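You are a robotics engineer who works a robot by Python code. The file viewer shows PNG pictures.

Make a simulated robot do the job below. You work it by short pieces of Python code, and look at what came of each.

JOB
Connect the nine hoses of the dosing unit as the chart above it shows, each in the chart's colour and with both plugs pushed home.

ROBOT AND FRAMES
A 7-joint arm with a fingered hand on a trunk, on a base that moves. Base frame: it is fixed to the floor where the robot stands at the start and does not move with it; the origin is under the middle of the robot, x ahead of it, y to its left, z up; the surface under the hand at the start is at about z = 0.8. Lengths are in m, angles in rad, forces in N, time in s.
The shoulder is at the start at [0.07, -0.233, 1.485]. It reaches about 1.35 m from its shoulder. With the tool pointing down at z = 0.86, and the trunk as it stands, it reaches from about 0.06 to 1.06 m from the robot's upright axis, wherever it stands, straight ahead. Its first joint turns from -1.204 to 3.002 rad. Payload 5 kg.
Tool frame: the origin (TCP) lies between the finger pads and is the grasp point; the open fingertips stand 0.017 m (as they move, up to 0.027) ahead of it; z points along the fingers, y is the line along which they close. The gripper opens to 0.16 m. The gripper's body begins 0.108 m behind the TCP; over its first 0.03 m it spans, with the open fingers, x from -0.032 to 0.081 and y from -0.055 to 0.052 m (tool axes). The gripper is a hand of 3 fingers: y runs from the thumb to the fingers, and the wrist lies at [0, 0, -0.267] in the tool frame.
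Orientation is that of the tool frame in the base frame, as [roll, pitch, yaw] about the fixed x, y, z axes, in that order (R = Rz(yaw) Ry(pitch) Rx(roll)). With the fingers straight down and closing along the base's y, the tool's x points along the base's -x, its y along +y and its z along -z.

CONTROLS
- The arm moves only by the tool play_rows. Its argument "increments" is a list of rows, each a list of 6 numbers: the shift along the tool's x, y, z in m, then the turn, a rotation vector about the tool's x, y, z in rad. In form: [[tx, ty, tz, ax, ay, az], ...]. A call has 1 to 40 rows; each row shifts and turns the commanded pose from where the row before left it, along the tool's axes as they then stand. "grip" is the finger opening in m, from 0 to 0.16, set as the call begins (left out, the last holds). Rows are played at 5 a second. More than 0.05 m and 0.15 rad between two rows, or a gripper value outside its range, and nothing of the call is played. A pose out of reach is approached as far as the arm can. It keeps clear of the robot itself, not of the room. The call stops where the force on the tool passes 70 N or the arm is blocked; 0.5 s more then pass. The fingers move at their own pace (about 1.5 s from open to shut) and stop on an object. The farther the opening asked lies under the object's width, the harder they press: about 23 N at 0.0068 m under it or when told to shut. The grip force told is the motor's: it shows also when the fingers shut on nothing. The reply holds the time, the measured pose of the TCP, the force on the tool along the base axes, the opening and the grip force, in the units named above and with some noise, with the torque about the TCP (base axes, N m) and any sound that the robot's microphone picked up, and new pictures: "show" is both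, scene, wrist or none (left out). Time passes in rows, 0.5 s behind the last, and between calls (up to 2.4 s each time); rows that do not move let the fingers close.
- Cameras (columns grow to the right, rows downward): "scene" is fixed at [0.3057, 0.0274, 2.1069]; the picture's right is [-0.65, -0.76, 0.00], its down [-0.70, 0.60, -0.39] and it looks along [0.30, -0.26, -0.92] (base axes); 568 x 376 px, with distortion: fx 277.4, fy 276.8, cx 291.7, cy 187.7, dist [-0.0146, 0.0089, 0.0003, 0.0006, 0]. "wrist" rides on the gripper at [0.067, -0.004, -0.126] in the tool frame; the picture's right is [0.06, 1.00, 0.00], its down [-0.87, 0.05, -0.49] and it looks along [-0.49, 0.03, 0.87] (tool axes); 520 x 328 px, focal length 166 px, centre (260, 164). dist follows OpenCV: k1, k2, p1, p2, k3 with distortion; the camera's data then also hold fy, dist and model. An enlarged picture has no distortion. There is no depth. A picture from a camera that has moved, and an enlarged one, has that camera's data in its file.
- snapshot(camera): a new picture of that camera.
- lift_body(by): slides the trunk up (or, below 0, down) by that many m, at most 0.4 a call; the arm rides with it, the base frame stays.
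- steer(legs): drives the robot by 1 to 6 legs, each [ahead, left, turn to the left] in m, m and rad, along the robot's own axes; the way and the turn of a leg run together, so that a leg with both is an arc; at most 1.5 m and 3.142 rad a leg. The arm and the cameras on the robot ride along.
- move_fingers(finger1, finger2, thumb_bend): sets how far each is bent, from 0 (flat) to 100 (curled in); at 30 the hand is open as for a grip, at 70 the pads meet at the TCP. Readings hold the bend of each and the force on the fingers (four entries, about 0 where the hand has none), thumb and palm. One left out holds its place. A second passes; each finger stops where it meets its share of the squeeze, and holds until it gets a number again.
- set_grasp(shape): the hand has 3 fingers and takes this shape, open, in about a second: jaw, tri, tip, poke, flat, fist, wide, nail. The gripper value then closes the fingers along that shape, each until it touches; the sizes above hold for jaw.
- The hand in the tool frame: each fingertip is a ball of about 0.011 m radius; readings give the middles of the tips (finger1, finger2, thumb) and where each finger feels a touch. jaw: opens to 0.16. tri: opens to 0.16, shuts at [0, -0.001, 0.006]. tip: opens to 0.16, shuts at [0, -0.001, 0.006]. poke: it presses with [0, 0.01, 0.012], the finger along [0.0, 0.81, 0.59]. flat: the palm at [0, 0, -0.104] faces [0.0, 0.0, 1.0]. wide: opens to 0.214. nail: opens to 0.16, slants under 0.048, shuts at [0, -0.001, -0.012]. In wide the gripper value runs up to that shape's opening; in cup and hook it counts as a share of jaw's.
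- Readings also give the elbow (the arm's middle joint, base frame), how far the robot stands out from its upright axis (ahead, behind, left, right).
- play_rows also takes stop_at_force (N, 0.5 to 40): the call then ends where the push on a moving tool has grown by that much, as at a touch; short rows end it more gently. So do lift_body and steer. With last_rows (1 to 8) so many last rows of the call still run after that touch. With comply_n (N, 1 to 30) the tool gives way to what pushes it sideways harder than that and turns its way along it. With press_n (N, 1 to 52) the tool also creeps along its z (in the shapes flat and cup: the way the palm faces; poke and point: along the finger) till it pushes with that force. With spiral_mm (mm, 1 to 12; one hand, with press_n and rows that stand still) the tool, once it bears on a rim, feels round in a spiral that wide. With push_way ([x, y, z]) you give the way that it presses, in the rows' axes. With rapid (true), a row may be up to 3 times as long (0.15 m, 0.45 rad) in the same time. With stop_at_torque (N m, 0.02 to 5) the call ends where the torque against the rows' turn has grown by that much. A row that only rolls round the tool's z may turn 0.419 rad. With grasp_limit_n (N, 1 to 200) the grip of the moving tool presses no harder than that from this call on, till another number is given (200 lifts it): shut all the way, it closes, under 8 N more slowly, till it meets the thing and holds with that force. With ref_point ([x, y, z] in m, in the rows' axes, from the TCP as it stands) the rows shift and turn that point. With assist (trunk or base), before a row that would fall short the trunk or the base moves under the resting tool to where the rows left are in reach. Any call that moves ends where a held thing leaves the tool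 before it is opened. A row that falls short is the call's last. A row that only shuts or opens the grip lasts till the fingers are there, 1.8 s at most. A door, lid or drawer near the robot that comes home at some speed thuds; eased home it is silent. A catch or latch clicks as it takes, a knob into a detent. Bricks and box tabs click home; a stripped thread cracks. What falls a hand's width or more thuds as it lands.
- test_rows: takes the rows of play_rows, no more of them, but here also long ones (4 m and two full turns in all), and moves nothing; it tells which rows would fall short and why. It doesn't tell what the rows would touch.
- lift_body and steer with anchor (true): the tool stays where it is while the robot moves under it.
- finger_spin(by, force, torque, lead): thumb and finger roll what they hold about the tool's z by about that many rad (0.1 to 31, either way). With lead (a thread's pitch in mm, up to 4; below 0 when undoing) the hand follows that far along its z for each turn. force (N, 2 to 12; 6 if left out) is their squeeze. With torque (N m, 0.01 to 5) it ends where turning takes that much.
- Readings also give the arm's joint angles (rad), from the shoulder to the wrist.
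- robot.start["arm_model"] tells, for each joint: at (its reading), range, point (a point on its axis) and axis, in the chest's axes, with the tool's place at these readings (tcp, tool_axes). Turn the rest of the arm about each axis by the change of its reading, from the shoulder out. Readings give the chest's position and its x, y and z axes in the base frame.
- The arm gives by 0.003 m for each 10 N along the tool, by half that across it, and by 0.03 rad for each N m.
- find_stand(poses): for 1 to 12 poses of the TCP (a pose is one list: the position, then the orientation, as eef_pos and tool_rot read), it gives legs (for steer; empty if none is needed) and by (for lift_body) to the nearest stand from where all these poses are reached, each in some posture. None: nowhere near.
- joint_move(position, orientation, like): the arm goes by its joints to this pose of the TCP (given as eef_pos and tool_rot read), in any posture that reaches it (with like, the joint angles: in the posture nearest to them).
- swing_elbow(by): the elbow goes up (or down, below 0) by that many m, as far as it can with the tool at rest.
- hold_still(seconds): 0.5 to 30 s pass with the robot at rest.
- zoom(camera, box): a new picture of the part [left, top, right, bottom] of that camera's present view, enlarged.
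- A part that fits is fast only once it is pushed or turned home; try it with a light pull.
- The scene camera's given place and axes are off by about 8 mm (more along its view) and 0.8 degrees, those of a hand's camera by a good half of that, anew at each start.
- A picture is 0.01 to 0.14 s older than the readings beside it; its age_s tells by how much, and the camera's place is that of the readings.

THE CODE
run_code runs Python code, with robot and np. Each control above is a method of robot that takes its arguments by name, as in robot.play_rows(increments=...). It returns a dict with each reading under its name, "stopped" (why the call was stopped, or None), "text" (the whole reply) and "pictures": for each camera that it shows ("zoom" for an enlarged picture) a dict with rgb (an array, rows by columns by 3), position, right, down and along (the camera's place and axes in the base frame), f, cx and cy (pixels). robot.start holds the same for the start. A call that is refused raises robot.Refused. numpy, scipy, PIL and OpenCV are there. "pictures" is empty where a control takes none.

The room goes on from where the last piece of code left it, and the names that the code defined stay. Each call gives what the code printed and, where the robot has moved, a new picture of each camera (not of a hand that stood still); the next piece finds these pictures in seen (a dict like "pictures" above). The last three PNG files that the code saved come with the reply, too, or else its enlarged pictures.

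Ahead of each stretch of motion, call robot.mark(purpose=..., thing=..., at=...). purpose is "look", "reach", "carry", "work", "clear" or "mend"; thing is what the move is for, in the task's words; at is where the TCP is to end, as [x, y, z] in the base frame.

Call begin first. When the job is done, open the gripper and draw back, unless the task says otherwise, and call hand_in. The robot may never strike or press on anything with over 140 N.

Request:
begin()

```text
The code runs in /workdir/runs/start0.
time: 0.0
eef_pos: [0.5481, -0.2126, 1.3389]
tool_rot: [3.14, -0.001, -3.141]
wrist_force: [-0.6, 0.4, 0.2]
moment: [0.0, 0.0, -0.01]
opening: 0.1599
finger_force: 0.1
shape: jaw
bend: [30.0, 30.0, 30.0]
finger forces: [0.1, 0.0, 0.0, 0.0, 0.1, 0.1]
fingertips: [[0.0151, 0.0901, 0.0076], [-0.0151, 0.0905, 0.0071], [0.0001, -0.0922, 0.0056]]
joint angles: [-0.524, 2.501, 0.768, 2.334, -0.986, 0.522, 1.515]
elbow: [0.3272, -0.5435, 1.8766]
trunk travel left (down, up): [-0.875, 0.065]
robot x, y, heading: [0.0012, 0.0017, 0.004]
stands out: [0.602, 0.28, 0.28, 0.653]
chest position: [0.005, -0.0066, 1.484]
chest axes: [[1.0, 0.0, -0.0032], [0.0, 1.0, 0.0039], [0.0032, -0.0039, 1.0]]
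at 0 s; pictures: scene, wrist
```

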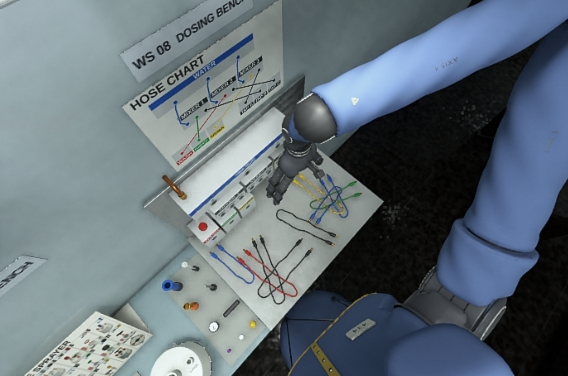

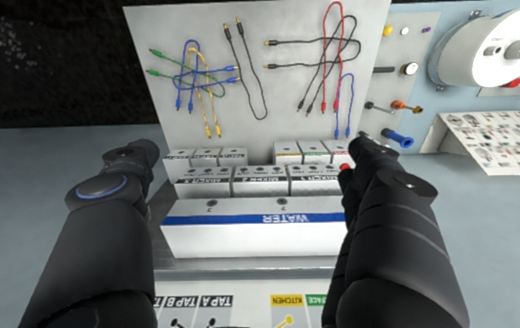

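```python
import numpy as np, json
from PIL import Image
st=robot.start
for k,v in st.items():
    if k not in('pictures','text'): print(k, v)
for c,p in st['pictures'].items():
    print(c,{k:v for k,v in p.items() if k!='rgb'})
z=robot.zoom(camera='scene',box=[115,10,305,180]); print({k:v for k,v in z['pictures']['zoom'].items() if k!='rgb'}, z['pictures']['zoom']['rgb'].shape)
z=robot.zoom(camera='scene',box=[170,110,310,250])
z=robot.zoom(camera='scene',box=[200,160,390,320])
```

```text
stopped None
time 0.0
eef_pos [0.5481, -0.2126, 1.3389]
tool_rot [3.14, -0.001, -3.141]
wrist_force [-0.6, 0.4, 0.2]
moment [0.0, 0.0, -0.01]
opening 0.1599
finger_force 0.1
shape jaw
bend [30.0, 30.0, 30.0]
finger forces [0.1, 0.0, 0.0, 0.0, 0.1, 0.1]
fingertips [[0.0151, 0.0901, 0.0076], [-0.0151, 0.0905, 0.0071], [0.0001, -0.0922, 0.0056]]
joint angles [-0.524, 2.501, 0.768, 2.334, -0.986, 0.522, 1.515]
elbow [0.3272, -0.5435, 1.8766]
trunk travel left (down, up) [-0.875, 0.065]
robot x, y, heading [0.0012, 0.0017, 0.004]
stands out [0.602, 0.28, 0.28, 0.653]
chest position [0.005, -0.0066, 1.484]
chest axes [[1.0, 0.0, -0.0032], [0.0, 1.0, 0.0039], [0.0032, -0.0039, 1.0]]
arm_model {'at': [-0.52412, 2.50018, 0.76864, 2.33351, -0.98681, 0.52273, 1.5146], 'range': [[-1.15192, 2.96706], [-0.40143, 2.56563], [-2.56563, 2.56563], [0.03491, 2.51327], [-1.46608, 1.46608], [-2.00713, 2.00713], [-3.00197, 3.00197]], 'point': [[0.0652, -0.1395, 0.0013], [0.0652, -0.2274, 0.0016], [0.1324, -0.3278, 0.1191], [0.3205, -0.5409, 0.3933], [0.4908, -0.1973, 0.2082], [0.5382, -0.2005, 0.1268], [0.5385, -0.2008, 0.0718]], 'axis': [[0.0, -1.0, 0.0039], [-0.8673, 0.002, 0.4977], [0.3988, -0.5956, 0.6973], [-0.3889, 0.5788, 0.7168], [0.8621, -0.0457, 0.5046], [0.0566, 0.9984, -0.0063], [0.006, -0.0067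, -1.0]], 'slides': [False, False, False, False, False, False, False], 'tcp': [0.5398, -0.2022, -0.1399], 'tool_axes': [[-1.0, 0.0005, -0.006], [0.0005, 1.0, -0.0067], [0.006, -0.0067, -1.0]]}
scene {'position': array([0.3057, 0.0274, 2.1069]), 'right': array([-0.6533, -0.7571,  0.    ]), 'down': array([-0.6957,  0.6002, -0.3946]), 'along': array([ 0.2988, -0.2578, -0.9188]), 'f': 277.4, 'cx': 291.7, 'cy': 187.7, 'fy': 276.8, 'dist': array([-0.0146,  0.0089,  0.0003,  0.0006,  0.    ]), 'model': 'radial', 'age_s': 0.089}
wrist {'position': array([ 0.4828, -0.2163,  1.4637]), 'right': array([-0.0622,  0.9981,  0.0011]), 'down': array([0.8694, 0.0537, 0.4911]), 'along': array([ 0.4901,  0.0315, -0.8711]), 'f': 165.8, 'cx': 260.0, 'cy': 164.0, 'age_s': 0.027}
{'position': array([0.3057, 0.0274, 2.1069]), 'right': array([-0.6533, -0.7571,  0.    ]), 'down': array([-0.6957,  0.6002, -0.3946]), 'along': array([ 0.2988, -0.2578, -0.9188]), 'f': 608.4, 'cx': 464.6, 'cy': 393.4, 'age_s': 0.089} (377, 568, 3)
at 0 s; pictures: 002_zoom.png, 003_zoom.png, 004_zoom.png
```

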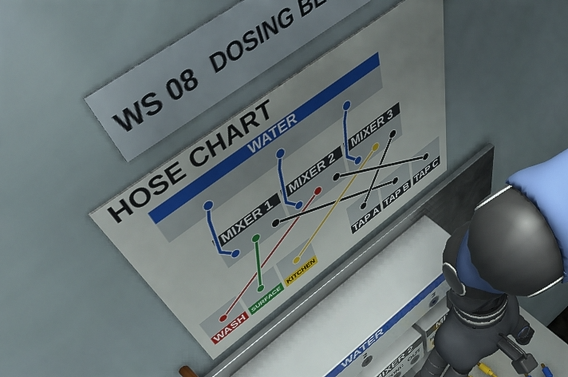

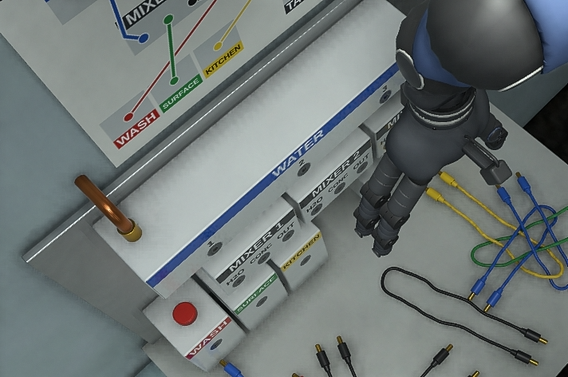

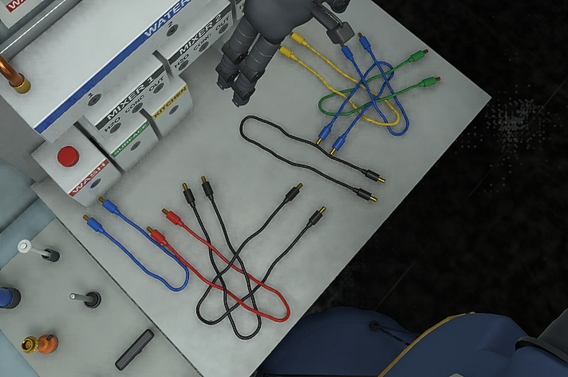

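```python
z=robot.zoom(camera='scene',box=[165,55,285,170])
z=robot.zoom(camera='wrist',box=[150,130,370,270])
z=robot.zoom(camera='wrist',box=[130,0,380,150])
```

```text
at 0 s; pictures: 005_zoom.png, 006_zoom.png, 007_zoom.png
```

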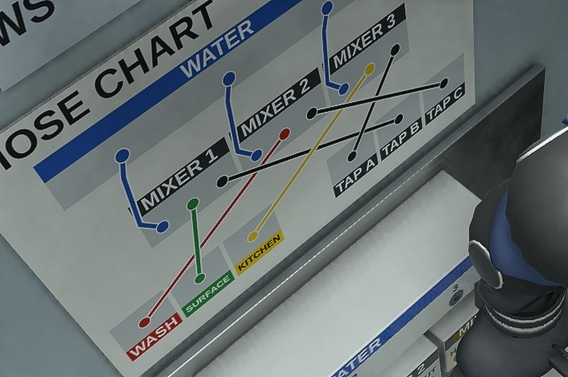

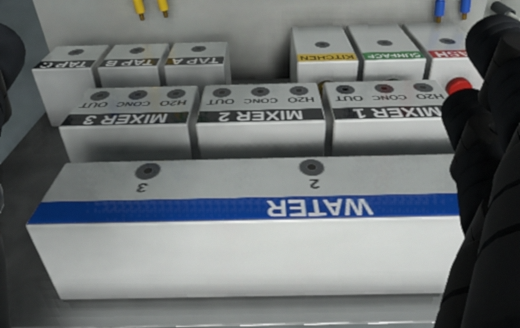

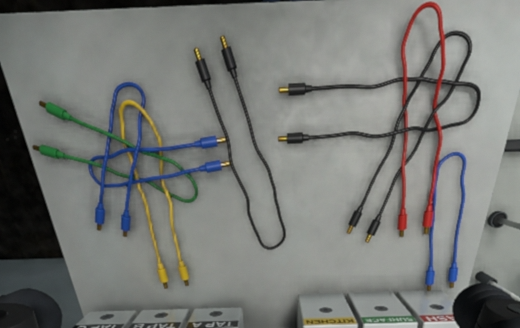

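```python
import cv2
from scipy.spatial.transform import Rotation as Rot
np.set_printoptions(precision=4,suppress=True,linewidth=160)
def ray(p,u,v):
    x=(u-p['cx'])/p['f']; y=(v-p['cy'])/p.get('fy',p['f'])
    if 'dist' in p:
        xy=cv2.undistortPoints(np.array([[[x,y]]],float),np.eye(3),np.array(p['dist'],float))[0,0]; x,y=xy
    d=np.array(p['right'])*x+np.array(p['down'])*y+np.array(p['along'])
    return np.array(p['position'],float), d/np.linalg.norm(d)
def proj(p,P):
    d=np.array(P,float)-p['position']
    z=d@p['along']; x=d@p['right']/z; y=d@p['down']/z
    if 'dist' in p:
        k=p['dist']; r2=x*x+y*y; s=1+k[0]*r2+k[1]*r2*r2
        x,y=x*s+2*k[2]*x*y+k[3]*(r2+2*x*x), y*s+k[2]*(r2+2*y*y)+2*k[3]*x*y
    return np.array([p['cx']+p['f']*x,p['cy']+p.get('fy',p['f'])*y])
def tri(rays):
    A=np.zeros((3,3));b=np.zeros(3)
    for o,d in rays:
        M=np.eye(3)-np.outer(d,d);A+=M;b+=M@o
    P=np.linalg.solve(A,b)
    return P,[np.linalg.norm(np.cross(P-o,d)) for o,d in rays]
def onz(p,u,v,z):
    o,d=ray(p,u,v); return o+d*(z-o[2])/d[2]
def zoom(cam,box):
    return robot.zoom(camera=cam,box=[float(b) for b in box])['pictures']['zoom']
def save(p,name,scale=2):
    im=p['rgb'] if isinstance(p,dict) else p
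    im=cv2.resize(im,None,fx=scale,fy=scale,interpolation=cv2.INTER_CUBIC)
    Image.fromarray(im).save(name)
S1=zoom('scene',[180,185,275,248]); S2=zoom('scene',[215,145,310,208])
W1=zoom('wrist',[160,140,260,215]); 
save(S1,'a.png');save(S2,'b.png');save(W1,'c.png')
```

```text
at 0 s; pictures: a.png, b.png, c.png
```

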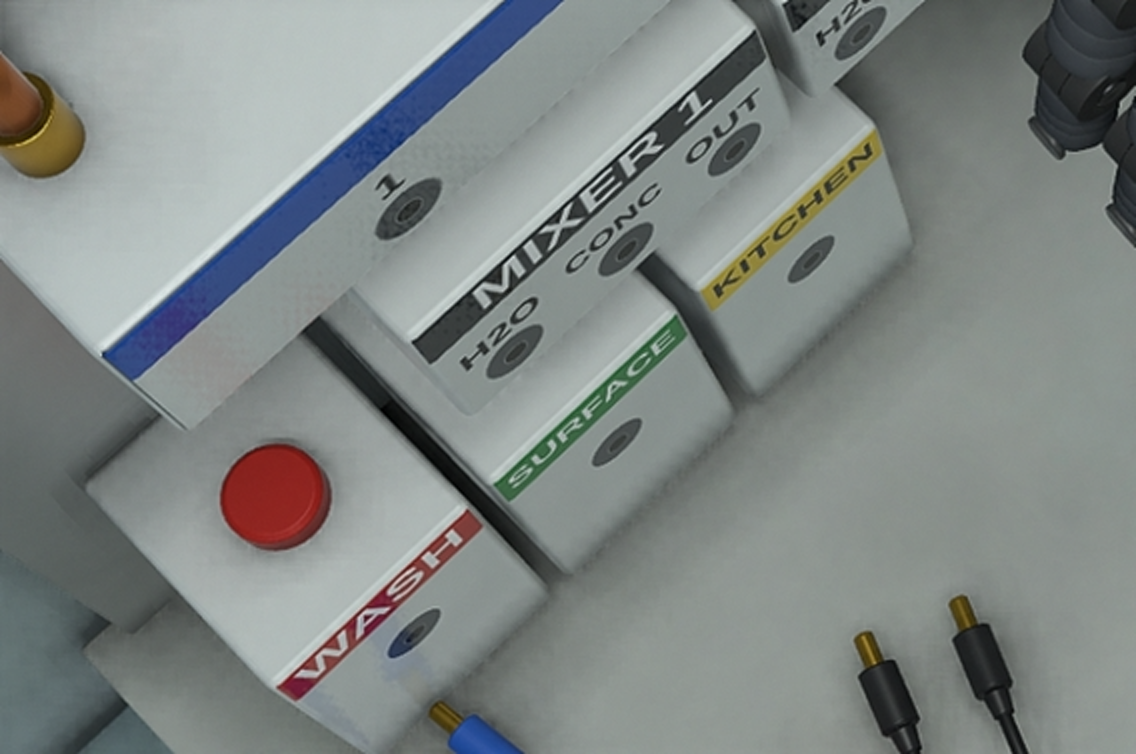

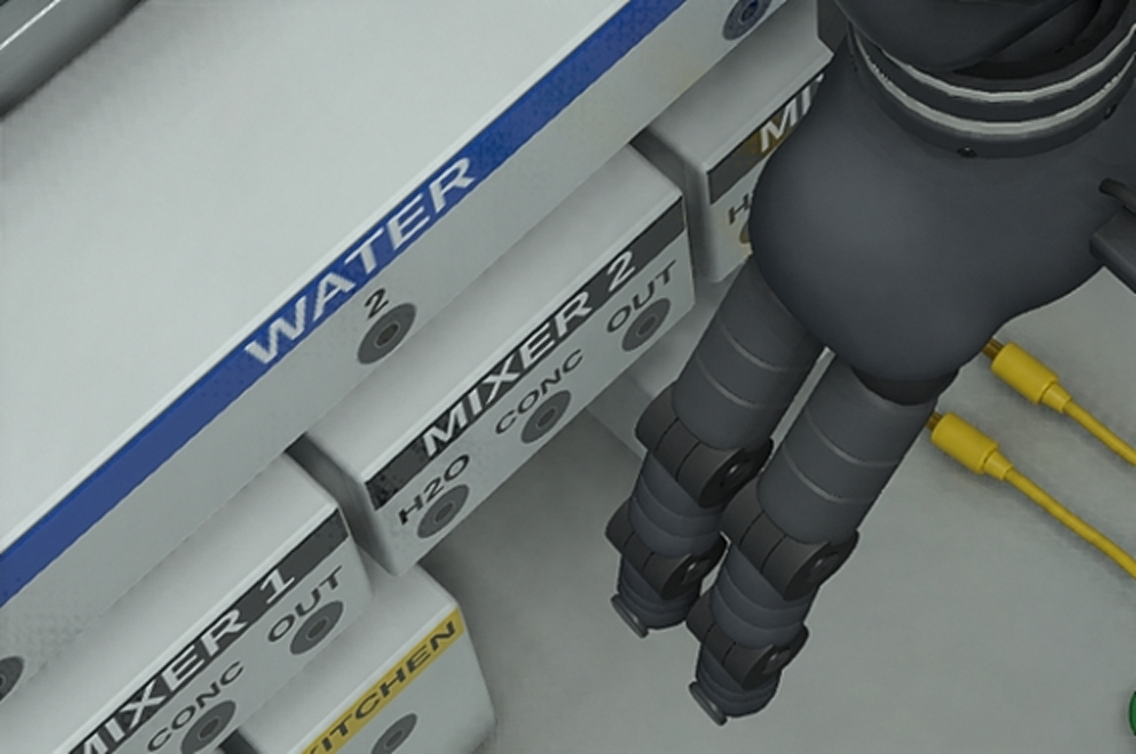

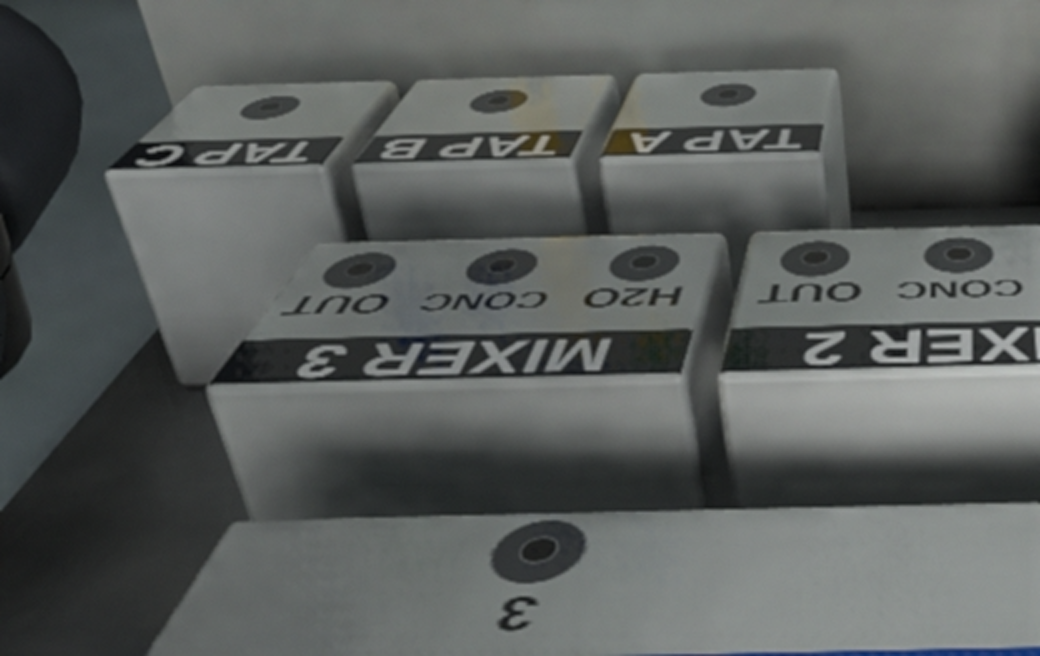

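```python
W2=zoom('wrist',[255,135,355,210]); 
W3=zoom('wrist',[140,30,270,145]); W4=zoom('wrist',[250,0,380,145])
save(W2,'a.png');save(W3,'b.png');save(W4,'c.png')
for p in (S1,S2,W1,W2,W3,W4): print(p['f'],p['cx'],p['cy'],p['rgb'].shape)
```

```text
1648.6 666.6 16.2 (377, 568, 3)
1650.7 458.0 255.2 (377, 568, 3)
725.1 478.7 105.0 (328, 520, 3)
725.1 63.2 126.8 (328, 520, 3)
472.9 416.9 382.2 (328, 520, 3)
375.0 135.6 371.0 (328, 520, 3)
at 0 s; pictures: a.png, b.png, c.png
```

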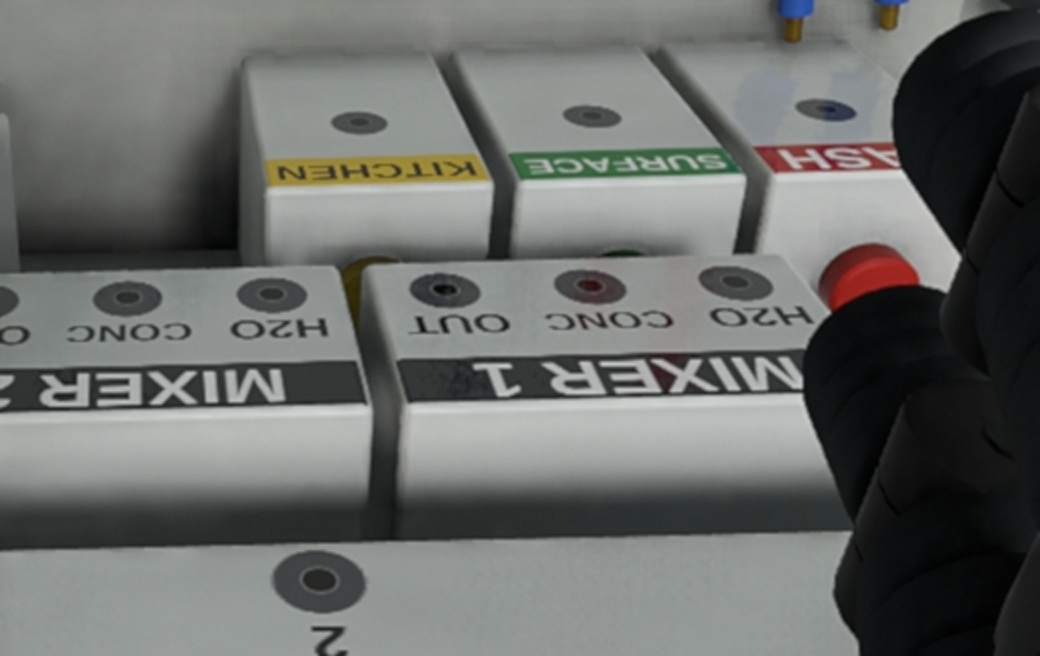

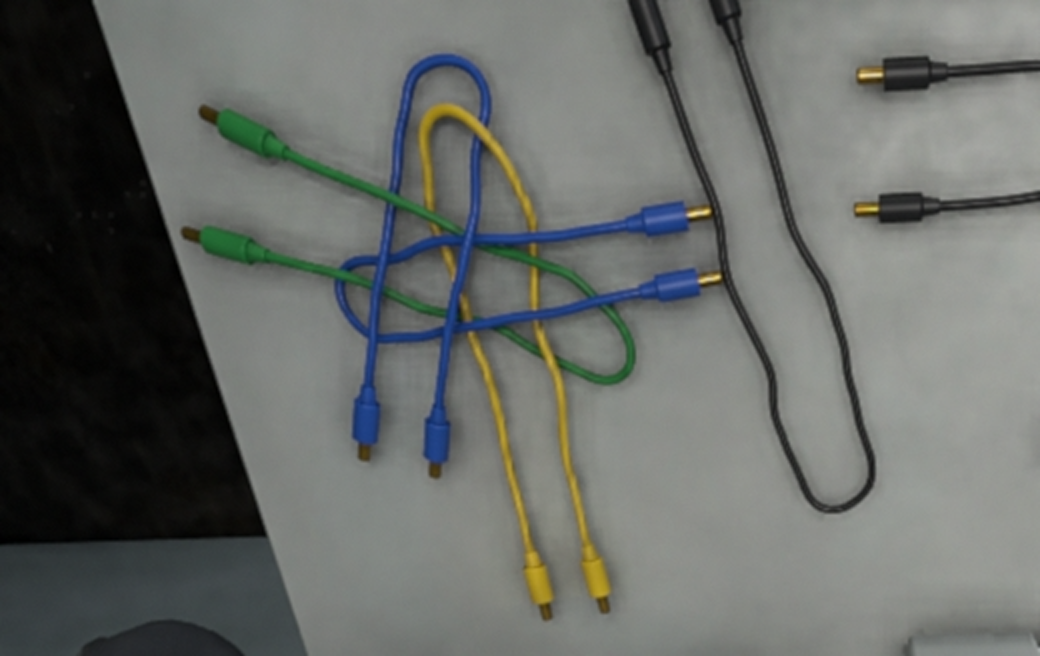

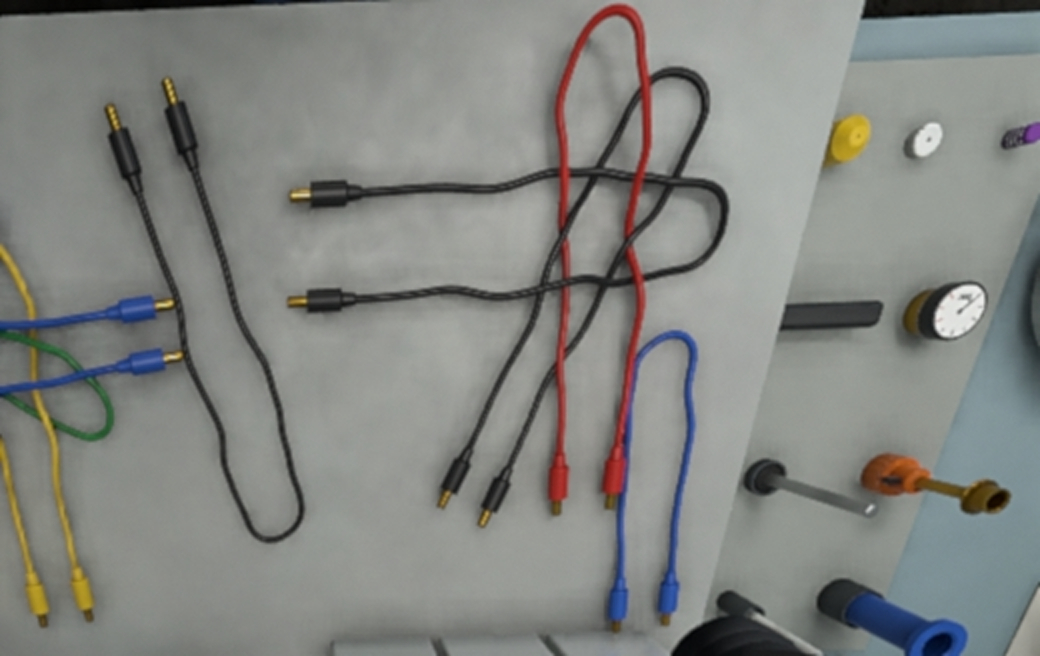

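```python
def r2(p,u,v,s=2): return ray(p,(u+0.5)/s-0.5,(v+0.5)/s-0.5)
obsS={'W1':(S1,409,208),'M1H':(S1,514,351),'M1C':(S1,626,249),'M1O':(S1,734,149),'WASH':(S1,414,633),'SURF':(S1,617,442),'KIT':(S1,811,259),
'W2':(S2,386,334),'M2H':(S2,443,512),'M2C':(S2,545,417),'M2O':(S2,646,324),'W3':(S2,747,15)}
obsW={'TC':(W1,270,107),'TB':(W1,498,101),'TA':(W1,728,95),'M3O':(W1,360,270),'M3C':(W1,501,266),'M3H':(W1,644,263),'M2O':(W1,815,258),'M2C':(W1,958,254),'W3':(W1,538,551),
'KIT':(W2,359,122),'SURF':(W2,592,116),'WASH':(W2,826,110),'M2H':(W2,272,294),'M1O':(W2,445,290),'M1C':(W2,590,286),'M1H':(W2,736,282),'W2':(W2,319,580)}
for k in obsS:
    if k in obsW:
        print(k,*tri([r2(*obsS[k]),r2(*obsW[k])]))
S3=zoom('scene',[285,165,380,240]); S4=zoom('scene',[205,225,325,310]); S5=zoom('scene',[265,195,345,255])
save(S3,'a.png');save(S4,'b.png');save(S5,'c.png')
```

```text
M1H [0.7429 0.0167 1.0185] [np.float64(0.010529633524591756), np.float64(0.010529633524591388)]
M1C [ 0.7498 -0.0341  1.0145] [np.float64(0.010418707486130233), np.float64(0.010418707486130052)]
M1O [ 0.758  -0.0852  1.0086] [np.float64(0.010410994800658165), np.float64(0.010410994800658225)]
WASH [0.7317 0.1057 0.8821] [np.float64(0.01157587482481994), np.float64(0.011575874824819801)]
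SURF [0.7434 0.0052 0.8771] [np.float64(0.01206866318768069), np.float64(0.012068663187680502)]
KIT [ 0.7573 -0.0964  0.8675] [np.float64(0.012526311907342916), np.float64(0.012526311907343258)]
W2 [ 0.7702 -0.1472  1.1491] [np.float64(0.007023616664579605), np.float64(0.007023616664579811)]
M2H [ 0.7695 -0.1476  0.9974] [np.float64(0.010006791626809291), np.float64(0.010006791626809059)]
M2C [ 0.7835 -0.2023  0.9806] [np.float64(0.009478381292356902), np.float64(0.009478381292357238)]
M2O [ 0.7999 -0.2603  0.9595] [np.float64(0.008531944055062246), np.float64(0.008531944055062381)]
W3 [ 0.8082 -0.3281  1.1183] [np.float64(3.250690458581073e-05), np.float64(3.2506904585809575e-05)]
at 0 s; pictures: a.png, b.png, c.png
```

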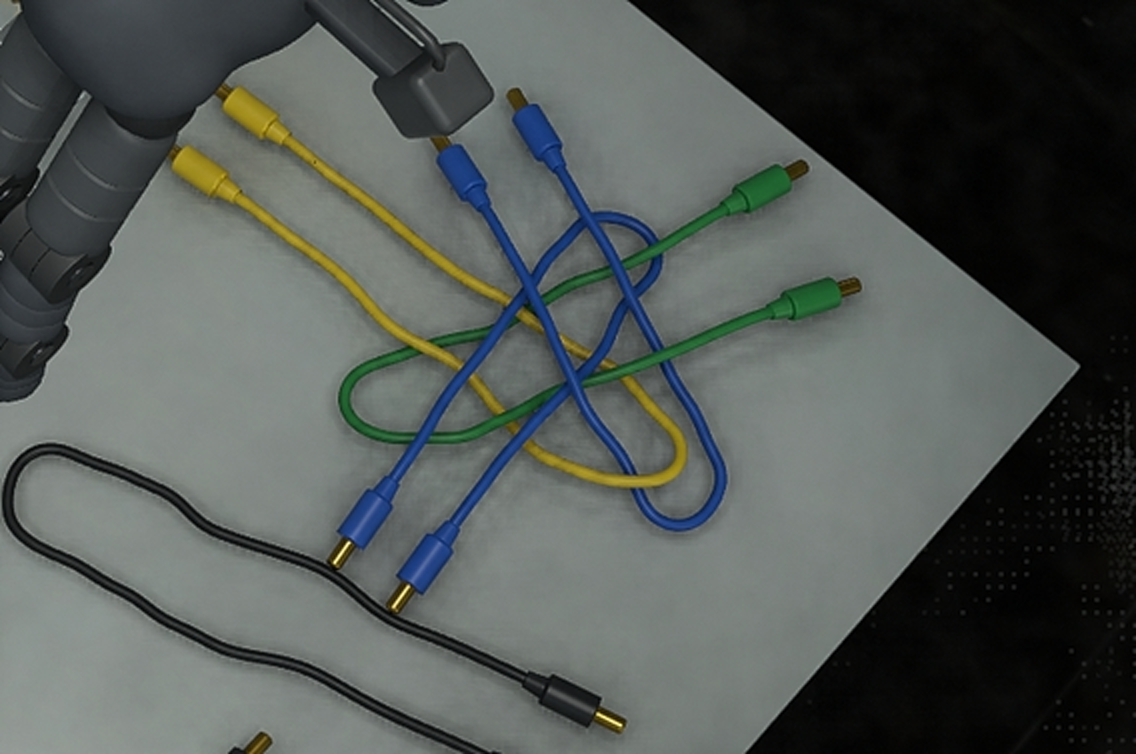

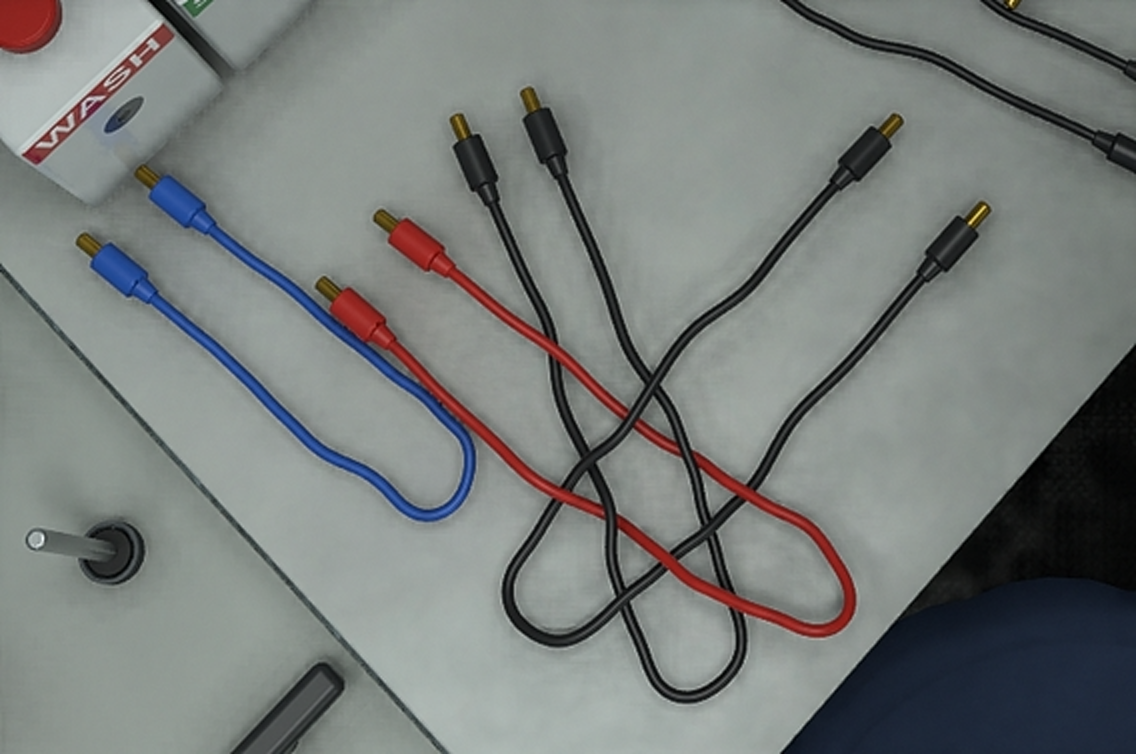

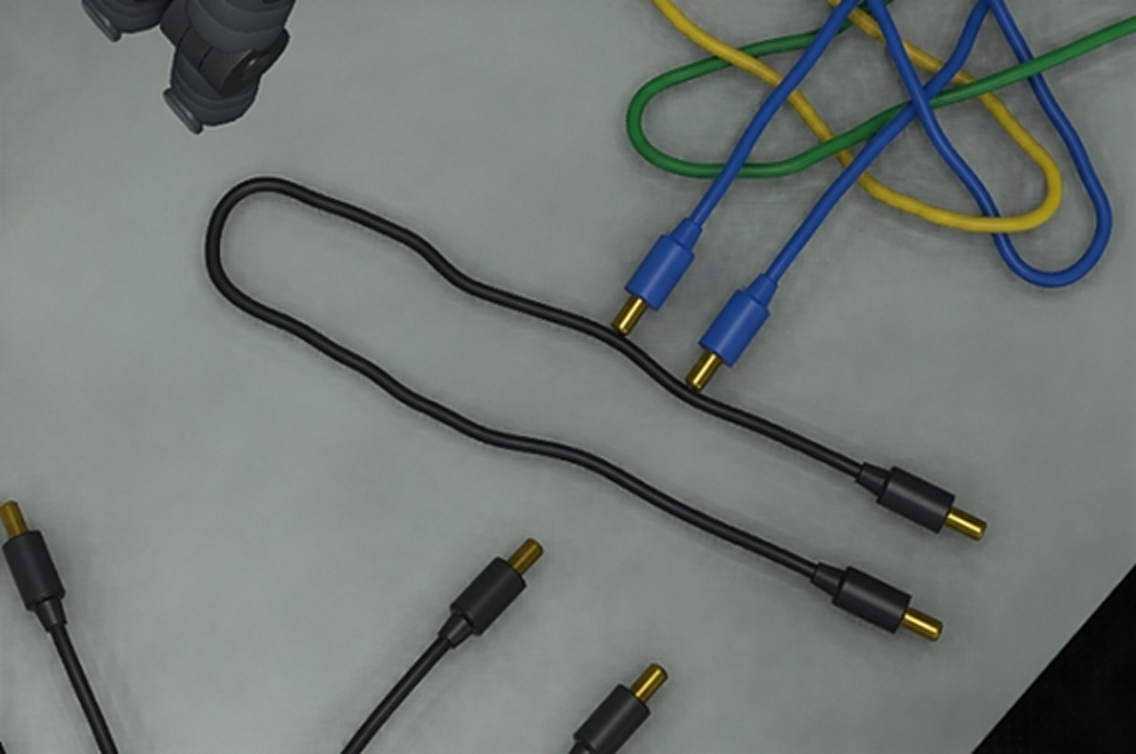

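```python
from scipy.optimize import least_squares
tips={'G1':((S3,860,285),(W3,200,110)),'G2':((S3,805,166),(W3,182,233)),'B1a':((S3,515,92),(W3,364,460)),
'B2a':((S5,695,386),(W3,711,212)),'B2b':((S5,620,331),(W3,721,278)),'K1a':((S5,984,530),(W4,110,105)),'K1b':((S5,941,631),(W4,167,79)),
'K2a':((S4,986,205),(W4,290,195)),'K2b':((S4,898,117),(W4,288,302)),'K3a':((S4,527,89),(W4,441,506)),'K3b':((S4,456,116),(W4,482,526)),
'R1':((S4,378,214),(W4,556,514)),'R2':((S4,320,282),(W4,610,509)),'B3a':((S4,140,170),(W4,616,631)),'B3b':((S4,82,238),(W4,665,625))}
def corr(p,c):
    # c: rotvec (camera axes), shift (camera axes)
    R=np.array([p['right'],p['down'],p['along']]).T
    U,_,Vt=np.linalg.svd(R);R=U@Vt
    R2=R@Rot.from_rotvec(c[:3]).as_matrix()
    q=dict(p);q['right'],q['down'],q['along']=R2.T;q['position']=np.array(p['position'])+R@c[3:]
    return q
names=list(dict.fromkeys(list(obsS)+list(obsW)))
rowof=lambda k: 0 if k in('WASH','SURF','KIT') else 3 if k[0]=='T' else 1 if k[0]=='M' else 2
def model(x):
    cs,cw=x[:6],x[6:12]; zt=x[12]; yaw=x[13]; xr=x[14:18]; zr=x[18:22]
    P={}
    for i,k in enumerate(names):
        y=x[22+i]; P[k]=np.array([xr[rowof(k)]-np.tan(yaw)*(y+0.15),y,zr[rowof(k)]])
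    o=22+len(names)
    for i,k in enumerate(tips): P[k]=np.array([x[o+2*i],x[o+2*i+1],zt])
    return cs,cw,P
def res(x):
    cs,cw,P=model(x); r=[]
    def e(ob,c,Pk,w=1):
        p,u,v=ob; return (proj(corr(p,c),Pk)-np.array([(u+.5)/2-.5,(v+.5)/2-.5]))*w
    for k,ob in obsS.items(): r+=list(e(ob,cs,P[k]))
    for k,ob in obsW.items(): r+=list(e(ob,cw,P[k]))
    for k,(a,b) in tips.items(): r+=list(e(a,cs,P[k],.7))+list(e(b,cw,P[k],.7))
    r+=list(cs[:3]/0.01)+list(cs[3:]/0.006)+list(cw[:3]/0.006)+list(cw[3:]/0.0035)
    return np.array(r)
x0=np.r_[np.zeros(12),0.81,0,[.75]*4,.88,1.02,1.15,.88,np.zeros(len(names)),np.tile([.5,-.1],len(tips))]
sol=least_squares(res,x0); cs,cw,P=model(sol.x)
print(cs,cw,sol.x[12:22],np.sqrt(np.mean(sol.fun**2)))
for k,v in P.items(): print(k,v)
```

```text
[-0.0128  0.0065  0.0036  0.0075  0.0009 -0.0006] [-0.0014 -0.0026 -0.0012  0.0016  0.0018  0.0011] [0.8082 0.0932 0.7443 0.743  0.7412 1.0241 0.8848 1.0293 1.1766 0.281 ] 0.3002842210484624
W1 [0.7261 0.011  1.1766]
M1H [0.7279 0.012  1.0293]
M1C [ 0.7326 -0.0384  1.0293]
M1O [ 0.7373 -0.0886  1.0293]
WASH [0.7206 0.1028 0.8848]
SURF [0.73   0.0022 0.8848]
KIT [ 0.7395 -0.0984  0.8848]
W2 [ 0.7411 -0.149   1.1766]
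M2H [ 0.7429 -0.1486  1.0293]
M2C [ 0.7476 -0.1989  1.0293]
M2O [ 0.7523 -0.2492  1.0293]
W3 [ 0.756  -0.3083  1.1766]
TC [ 1.0849 -0.8007  0.281 ]
TB [ 1.0657 -0.5949  0.281 ]
TA [ 1.0464 -0.3883  0.281 ]
M3O [ 0.7672 -0.409   1.0293]
M3C [ 0.7626 -0.3592  1.0293]
M3H [ 0.7579 -0.3089  1.0293]
G1 [ 0.4475 -0.5818  0.8082]
G2 [ 0.5108 -0.6087  0.8082]
B1a [ 0.6388 -0.5245  0.8082]
B2a [ 0.4792 -0.2904  0.8082]
B2b [ 0.5141 -0.2836  0.8082]
K1a [ 0.3662 -0.3344  0.8082]
K1b [ 0.3499 -0.2955  0.8082]
K2a [ 0.4084 -0.2076  0.8082]
K2b [ 0.4738 -0.2039  0.8082]
K3a [ 0.6158 -0.0634  0.8082]
K3b [ 0.6297 -0.0256  0.8082]
R1 [0.6157 0.0369 0.8082]
R2 [0.6079 0.0812 0.8082]
B3a [0.717  0.1181 0.8082]
B3b [0.7079 0.1616 0.8082]
at 0 s; pictures: none, as the robot has not moved
```

```python
yawP=sol.x[13]; nP=np.array([np.cos(yawP),np.sin(yawP),0]); tP=np.array([-np.sin(yawP),np.cos(yawP),0]); P0=np.array([0.743,-0.15,0])
def onplane(p,u,v,P0,n,s=1):
    o,d=ray(p,(u+.5)/s-.5,(v+.5)/s-.5); return o+d*((P0-o)@n)/(d@n)
SOCK={k:P[k] for k in names}
for k in('TA','TB','TC'):
    p,u,v=obsW[k]; SOCK[k]=onplane(corr(p,cw),u,v,P0,nP,2); print(k,SOCK[k])
def projN(p,Q):
    d=Q-np.array(p['position']); z=d@p['along']
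    return p['cx']+p['f']*(d@p['right'])/z, p['cy']+p['f']*(d@p['down'])/z, z
def topview(pics,xr,yr,z=0.806,res=0.0007,grid=True):
    # picture: up=+x, left=+y
    xs=np.arange(xr[1],xr[0],-res); ys=np.arange(yr[1],yr[0],-res)
    X,Y=np.meshgrid(xs,ys,indexing='ij'); Q=np.stack([X,Y,np.full_like(X,z)],-1)
    out=np.zeros(X.shape+(3,),np.uint8); best=np.full(X.shape,-1.)
    for p in pics:
        u,v,zz=projN(p,Q); h,w=p['rgb'].shape[:2]
        m=np.minimum(np.minimum(u,w-1-u),np.minimum(v,h-1-v)); m[zz<=0]=-1
        im=cv2.remap(p['rgb'],u.astype(np.float32),v.astype(np.float32),cv2.INTER_CUBIC)
        sel=(m>0)&(m>best); out[sel]=im[sel]; best[sel]=m[sel]
    if grid:
        out=out.copy()
        for x in np.arange(np.ceil(xr[0]/.05)*.05,xr[1],.05):
            r=int(round((xr[1]-x)/res)); out[min(r,out.shape[0]-1),::4]=(255,255,255); cv2.putText(out,'%.2f'%x,(2,r-2),0,.4,(255,255,0),1)
        for y in np.arange(np.ceil(yr[0]/.05)*.05,yr[1],.05):
            c=int(round((yr[1]-y)/res)); out[::4,min(c,out.shape[1]-1)]=(255,255,255); cv2.putText(out,'%.2f'%y,(c+2,12),0,.4,(255,255,0),1)
    return out
def scene_tiles(xr,yr,z=0.806,c=None):
    sp=robot.start['pictures']['scene'] if c is None else c
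    return sp
tiles=[zoom('scene',[u,v,u+95,v+63]) for u,v in [(195,225),(225,265),(255,220),(290,205),(295,160),(250,175)]]
tv=topview([corr(t,cs) for t in tiles],(0.27,0.80),(-0.68,0.22))
Image.fromarray(tv).save('a.png'); print(tv.shape)
```

```text
TA [ 0.7569 -0.2987  0.8909]
TB [ 0.7663 -0.3989  0.8905]
TC [ 0.7756 -0.4988  0.8902]
(758, 1286, 3)
at 0 s; pictures: a.png
```

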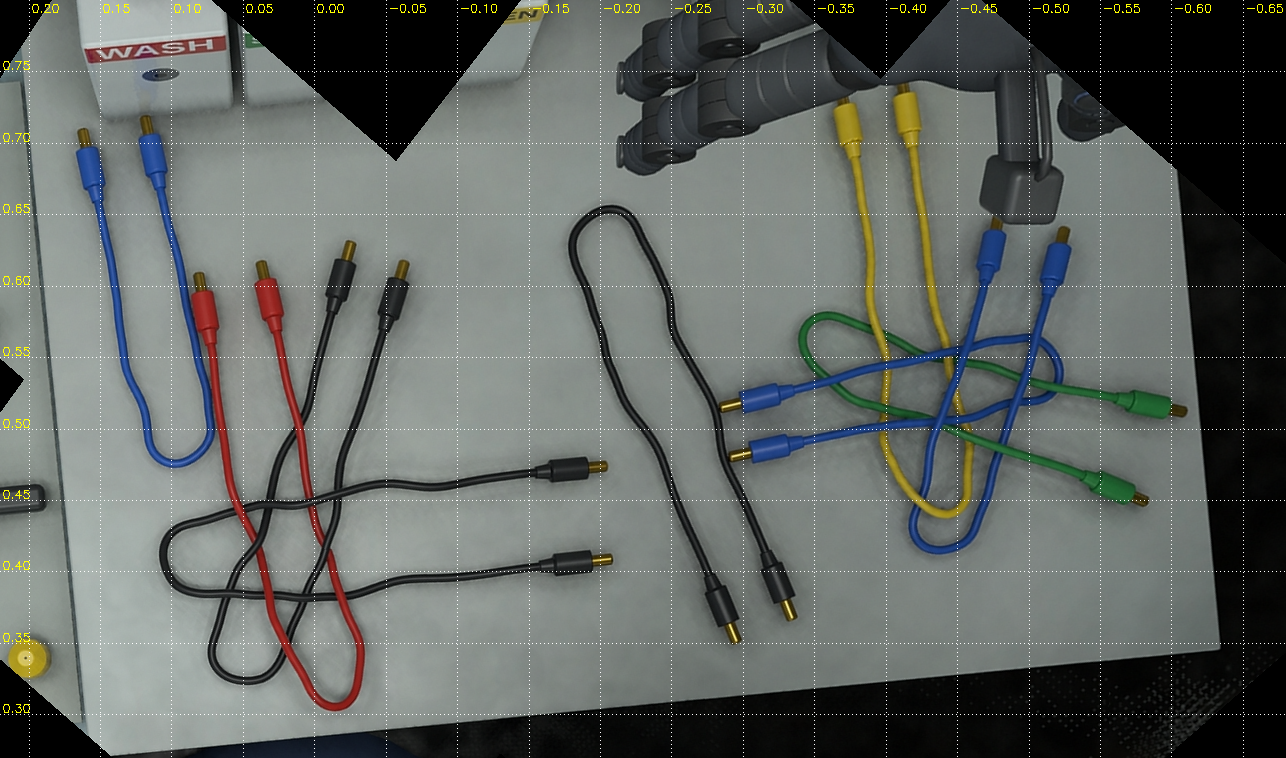

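```python
A=zoom('scene',[308,180,358,222]); B=zoom('scene',[250,258,305,304]); C=zoom('wrist',[165,45,235,105])
save(A,'a.png');save(B,'b.png');save(C,'c.png')
```

```text
at 0 s; pictures: a.png, b.png, c.png
```

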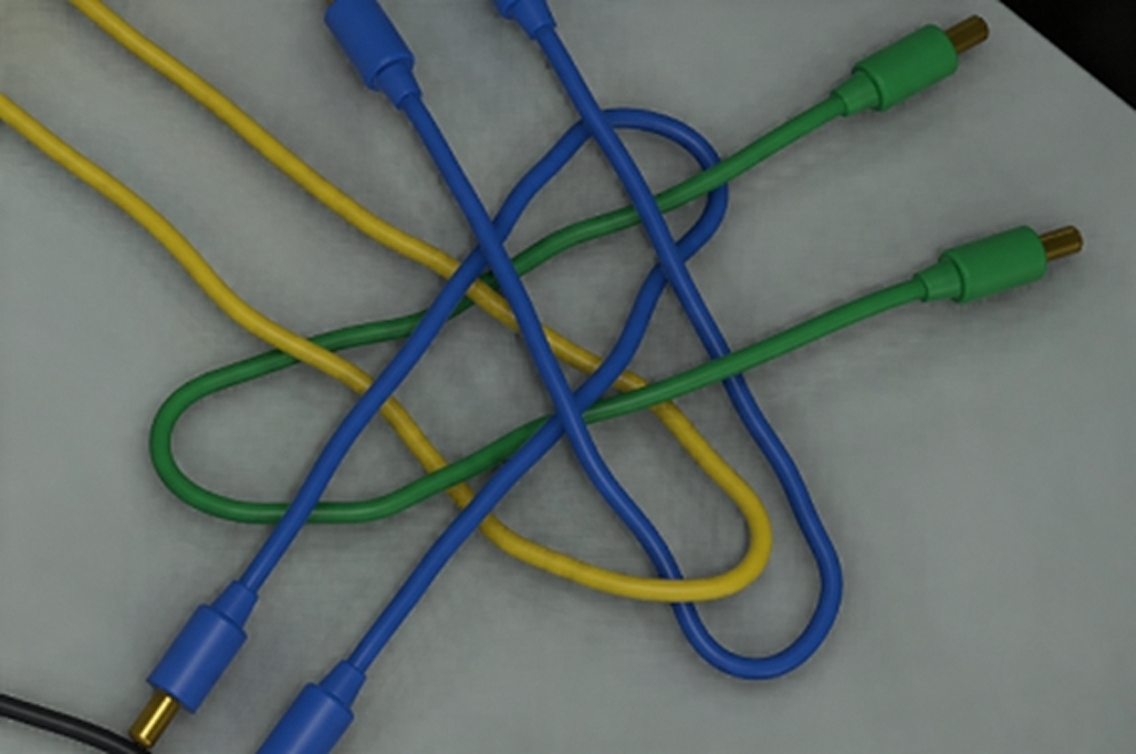

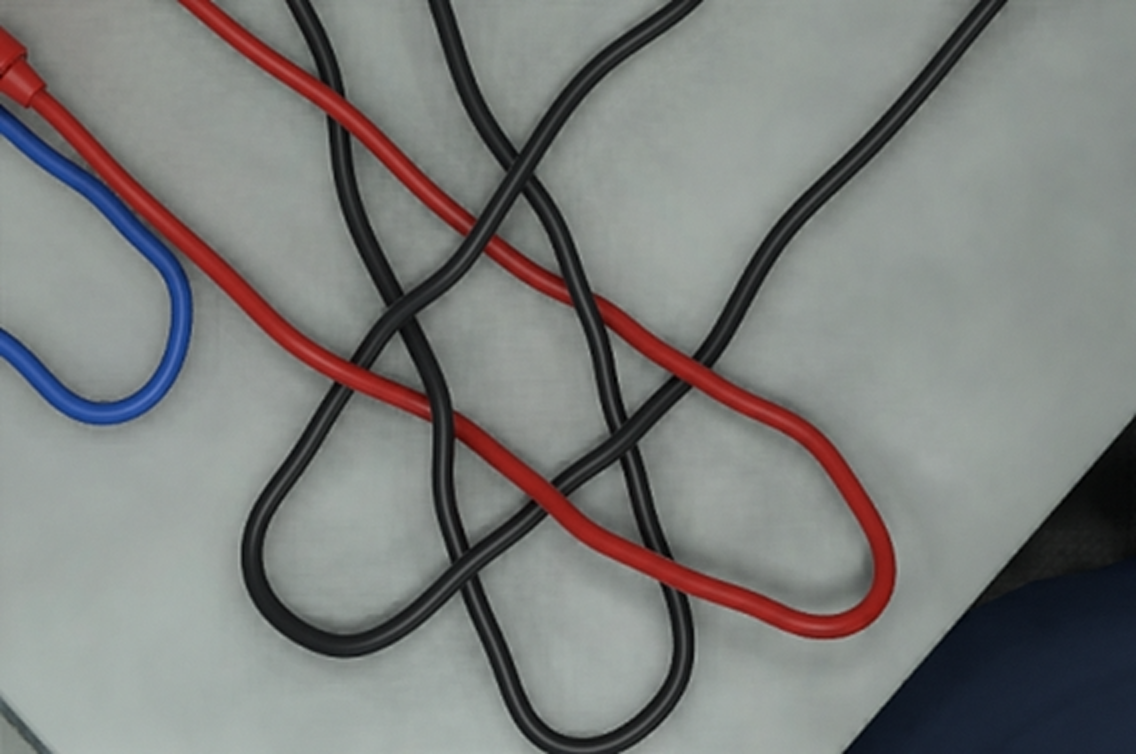

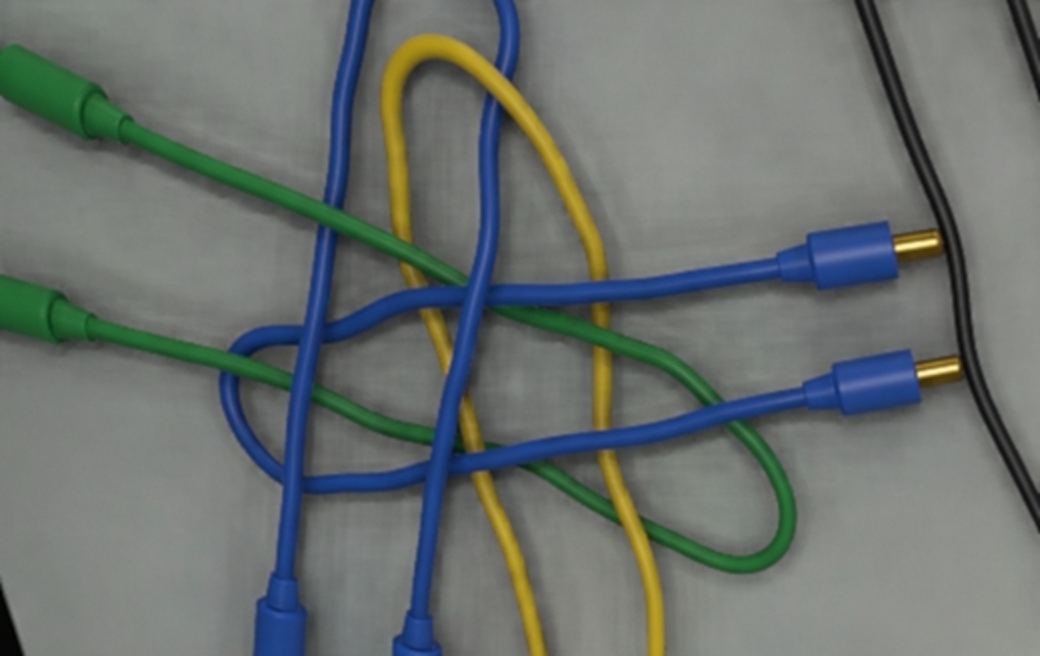

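```python
D=np.deg2rad
def Rof(psi,th,phi=0):
    a=np.array([np.cos(psi),np.sin(psi),0]); k=np.array([0,0,1.])
    z=a*np.sin(th)-k*np.cos(th); x=-a*np.cos(th)-k*np.sin(th); y=np.cross(z,x)
    return Rot.from_rotvec(a*phi).as_matrix()@np.array([x,y,z]).T
def Rrpy(r): return Rot.from_euler('xyz',r).as_matrix()
def rpy(R): return [float(v) for v in Rot.from_matrix(R).as_euler('xyz')]
class S: pass
G=S(); G.last=robot.start; G.q=np.r_[robot.start['eef_pos'],0,0,0]; G.p=np.array(robot.start['eef_pos']); G.R=Rrpy(robot.start['tool_rot'])
def rows_of(poses,p=None,R=None):
    p=G.p if p is None else p; R=G.R if R is None else R; out=[]
    for p2,R2 in poses:
        out.append([float(v) for v in np.r_[R.T@(p2-p),Rot.from_matrix(R.T@R2).as_rotvec()]]); p,R=p2,R2
    return out
def plan(wps,v=0.04,w=0.12,rnd=0.04,q0=None,acc=3):
    """wps: list of [x,y,z,psi,th,phi]; rounded corners, eased ends"""
    Q=np.array([G.q if q0 is None else q0]+[np.r_[a,np.zeros(6-len(a))] for a in wps],float)
    def ln(a,b): 
        return max(np.linalg.norm(b[:3]-a[:3])/v, Rot.from_matrix(Rof(*a[3:]).T@Rof(*b[3:])).magnitude()/w, abs(b[3]-a[3])/w)
    pts=[Q[0]]
    for i in range(1,len(Q)-1):
        la=np.linalg.norm(Q[i,:3]-Q[i-1,:3])+1e-9; lb=np.linalg.norm(Q[i+1,:3]-Q[i,:3])+1e-9
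        A=Q[i]+(Q[i-1]-Q[i])*min(.5,rnd/la); B=Q[i]+(Q[i+1]-Q[i])*min(.5,rnd/lb)
        pts+=list(np.linspace(pts[-1],A,30)[1:])
        pts+=[(1-t)**2*A+2*t*(1-t)*Q[i]+t*t*B for t in np.linspace(0,1,20)[1:]]
    pts+=list(np.linspace(pts[-1],Q[-1],30)[1:]); pts=np.array(pts)
    s=np.r_[0,np.cumsum([ln(a,b)+1e-9 for a,b in zip(pts[:-1],pts[1:])])]; L=s[-1]
    n=1
    while True:
        prof=np.minimum(1,np.minimum(np.arange(1,n+1),np.arange(n,0,-1))/acc)
        if prof.sum()>=L: break
        n+=1
    ss=np.cumsum(prof)/prof.sum()*L
    return np.array([[np.interp(t,s,pts[:,j]) for j in range(6)] for t in ss])
def poses_of(qs): return [(q[:3],Rof(*q[3:])) for q in qs]
def test(qs):
    rows=rows_of(poses_of(qs[::max(1,int(np.ceil(len(qs)/39)))].tolist() and qs))
    return robot.test_rows(increments=rows[:40])['text']
def rep(r):
    print('t %.1f'%r['time'],'pos',r['eef_pos'],'F',r['wrist_force'],'open',r['opening'],'ff',r['finger_force'],'stop',r['stopped'],'j',r['joint angles'])
TH=D(40)
for nm,tgt in [('Y1',[0.70,-0.372,0.82,D(5),TH]),('KIT',[0.72,-0.1,0.885,yawP,TH]),('WASH',[0.70,0.1,0.885,yawP,TH]),('W1',[0.70,0.01,1.177,yawP,TH]),('K1',[0.39,-0.32,0.82,D(-160),TH]),('K1+',[0.39,-0.32,0.82,D(200),TH]),('G1',[0.46,-0.555,0.82,D(-110),TH]),('B2',[0.52,-0.31,0.82,D(100),TH]),('K2',[0.41,-0.18,0.82,D(-88),TH])]:
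    qs=plan([tgt],v=0.045,w=0.14); print(nm,len(qs),robot.test_rows(increments=rows_of(poses_of(qs)))['text'][:400])
```

```text
Y1 15 would fall short: row 12, 13, 14, 15 (row 12: joint 1, 2 at its end (1 is at the shoulder); short by 0.029 m and 0.035 rad; another posture of the arm reaches the last pose; with assist the robot looks for a place from which the rows are in reach)
fingertips at the last pose, as now bent (base frame): [[0.685, -0.283, 0.807], [0.708, -0.281, 0.826], [0.711, -0.463, 0.818]]
KIT 14 would fall short: row 8, 9, 10, 11, 12, 13, 14 (row 8: joint 1, 2 at its end (1 is at the shoulder); short by 0.015 m and 0.017 rad; another posture of the arm reaches the last pose; with assist the robot looks for a place from which the rows are in reach)
fingertips at the last pose, as now bent (base frame): [[0.705, -0.011, 0.871], [0.727, -0.009, 0.891], [0.731, -0.191, 0.883]]
WASH 15 would fall short: row 6, 7, 8, 9, 10, 11, 12, 13, 14, 15 (row 6: joint 1, 2 at its end (1 is at the shoulder); short by 0.023 m and 0.035 rad; another posture of the arm reaches the last pose; with assist the robot looks for a place from which the rows are in reach)
fingertips at the last pose, as now bent (base frame): [[0.685, 0.189, 0.871], [0.708, 0.191, 0.89], [0.712, 0.009, 0.883]]
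W1 9 would fall short: row 6, 7, 8, 9 (row 6: joint 1, 2 at its end (1 is at the shoulder); short by 0.047 m and 0.105 rad; another posture of the arm reaches the last pose; with assist the robot looks for a place from which the rows are in reach)
fingertips at the last pose, as now bent (base frame): [[0.684, 0.1, 1.163], [0.707, 0.102, 1.182], [0.711, -0.081, 1.174]]
K1 23 would fall short: row 7, 8, 9, 13, 14, 15, 16, 17, 18, 19, 20, 21, 22, 23 (row 7: joint 2, 4 at its end (1 is at the shoulder); short by 0.027 m and 0.14 rad; another posture of the arm reaches the last pose; with assist the robot looks for a place from which the rows are in reach)
fingertips at the last pose, as now bent (base frame): [[0.427, -0.401, 0.806], [0.405, -0.409, 0.826], [0.355, -0.23
K1+ 28 would fall short: row 22, 23, 24, 25, 26, 27, 28 (row 22: joint 1, 2 at its end (1 is at the shoulder); short by 0.014 m and 0.087 rad; another posture of the arm reaches the last pose; with assist the robot looks for a place from which the rows are in reach)
fingertips at the last pose, as now bent (base frame): [[0.427, -0.401, 0.806], [0.406, -0.409, 0.825], [0.355, -0.234, 0.817]]
G1 17 would fall short: row 12, 13, 14, 15, 16, 17 (row 12: joint 1, 2 at its end (1 is at the shoulder); short by 0.02 m and 0.07 rad; another posture of the arm reaches the last pose; with assist the robot looks for a place from which the rows are in reach)
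fingertips at the last pose, as now bent (base frame): [[0.546, -0.579, 0.807], [0.538, -0.6, 0.826], [0.372, -0.526, 0.818]]
B2 16 would fall short: row 13, 14, 15, 16 (row 13: joint 1 at its end (1 is at the shoulder); short by 0.011 m and 0.035 rad; another posture of the arm reaches the last pose; with assist the robot looks for a place from which the rows are in reach)
fingertips at the last pose, as now bent (base frame): [[0.432, -0.332, 0.806], [0.428, -0.309, 0.825], [0.609, -0.29, 0.817]]
K2 15 would fall short: row 5, 6, 7, 8, 9, 10, 11, 12, 13, 14, 15 (row 5: joint 2, 4 at its end (1 is at the shoulder); short by 0.043 m and 0.122 rad; another posture of the arm reaches the last pose; with assist the robot looks for a place from which the rows are in reach)
fingertips at the last pose, as now bent (base frame): [[0.499, -0.169, 0.806], [0.5, -0.192, 0.825], [0.318, -0.185, 0.817]]
at 0 s; pictures: scene, wrist
```

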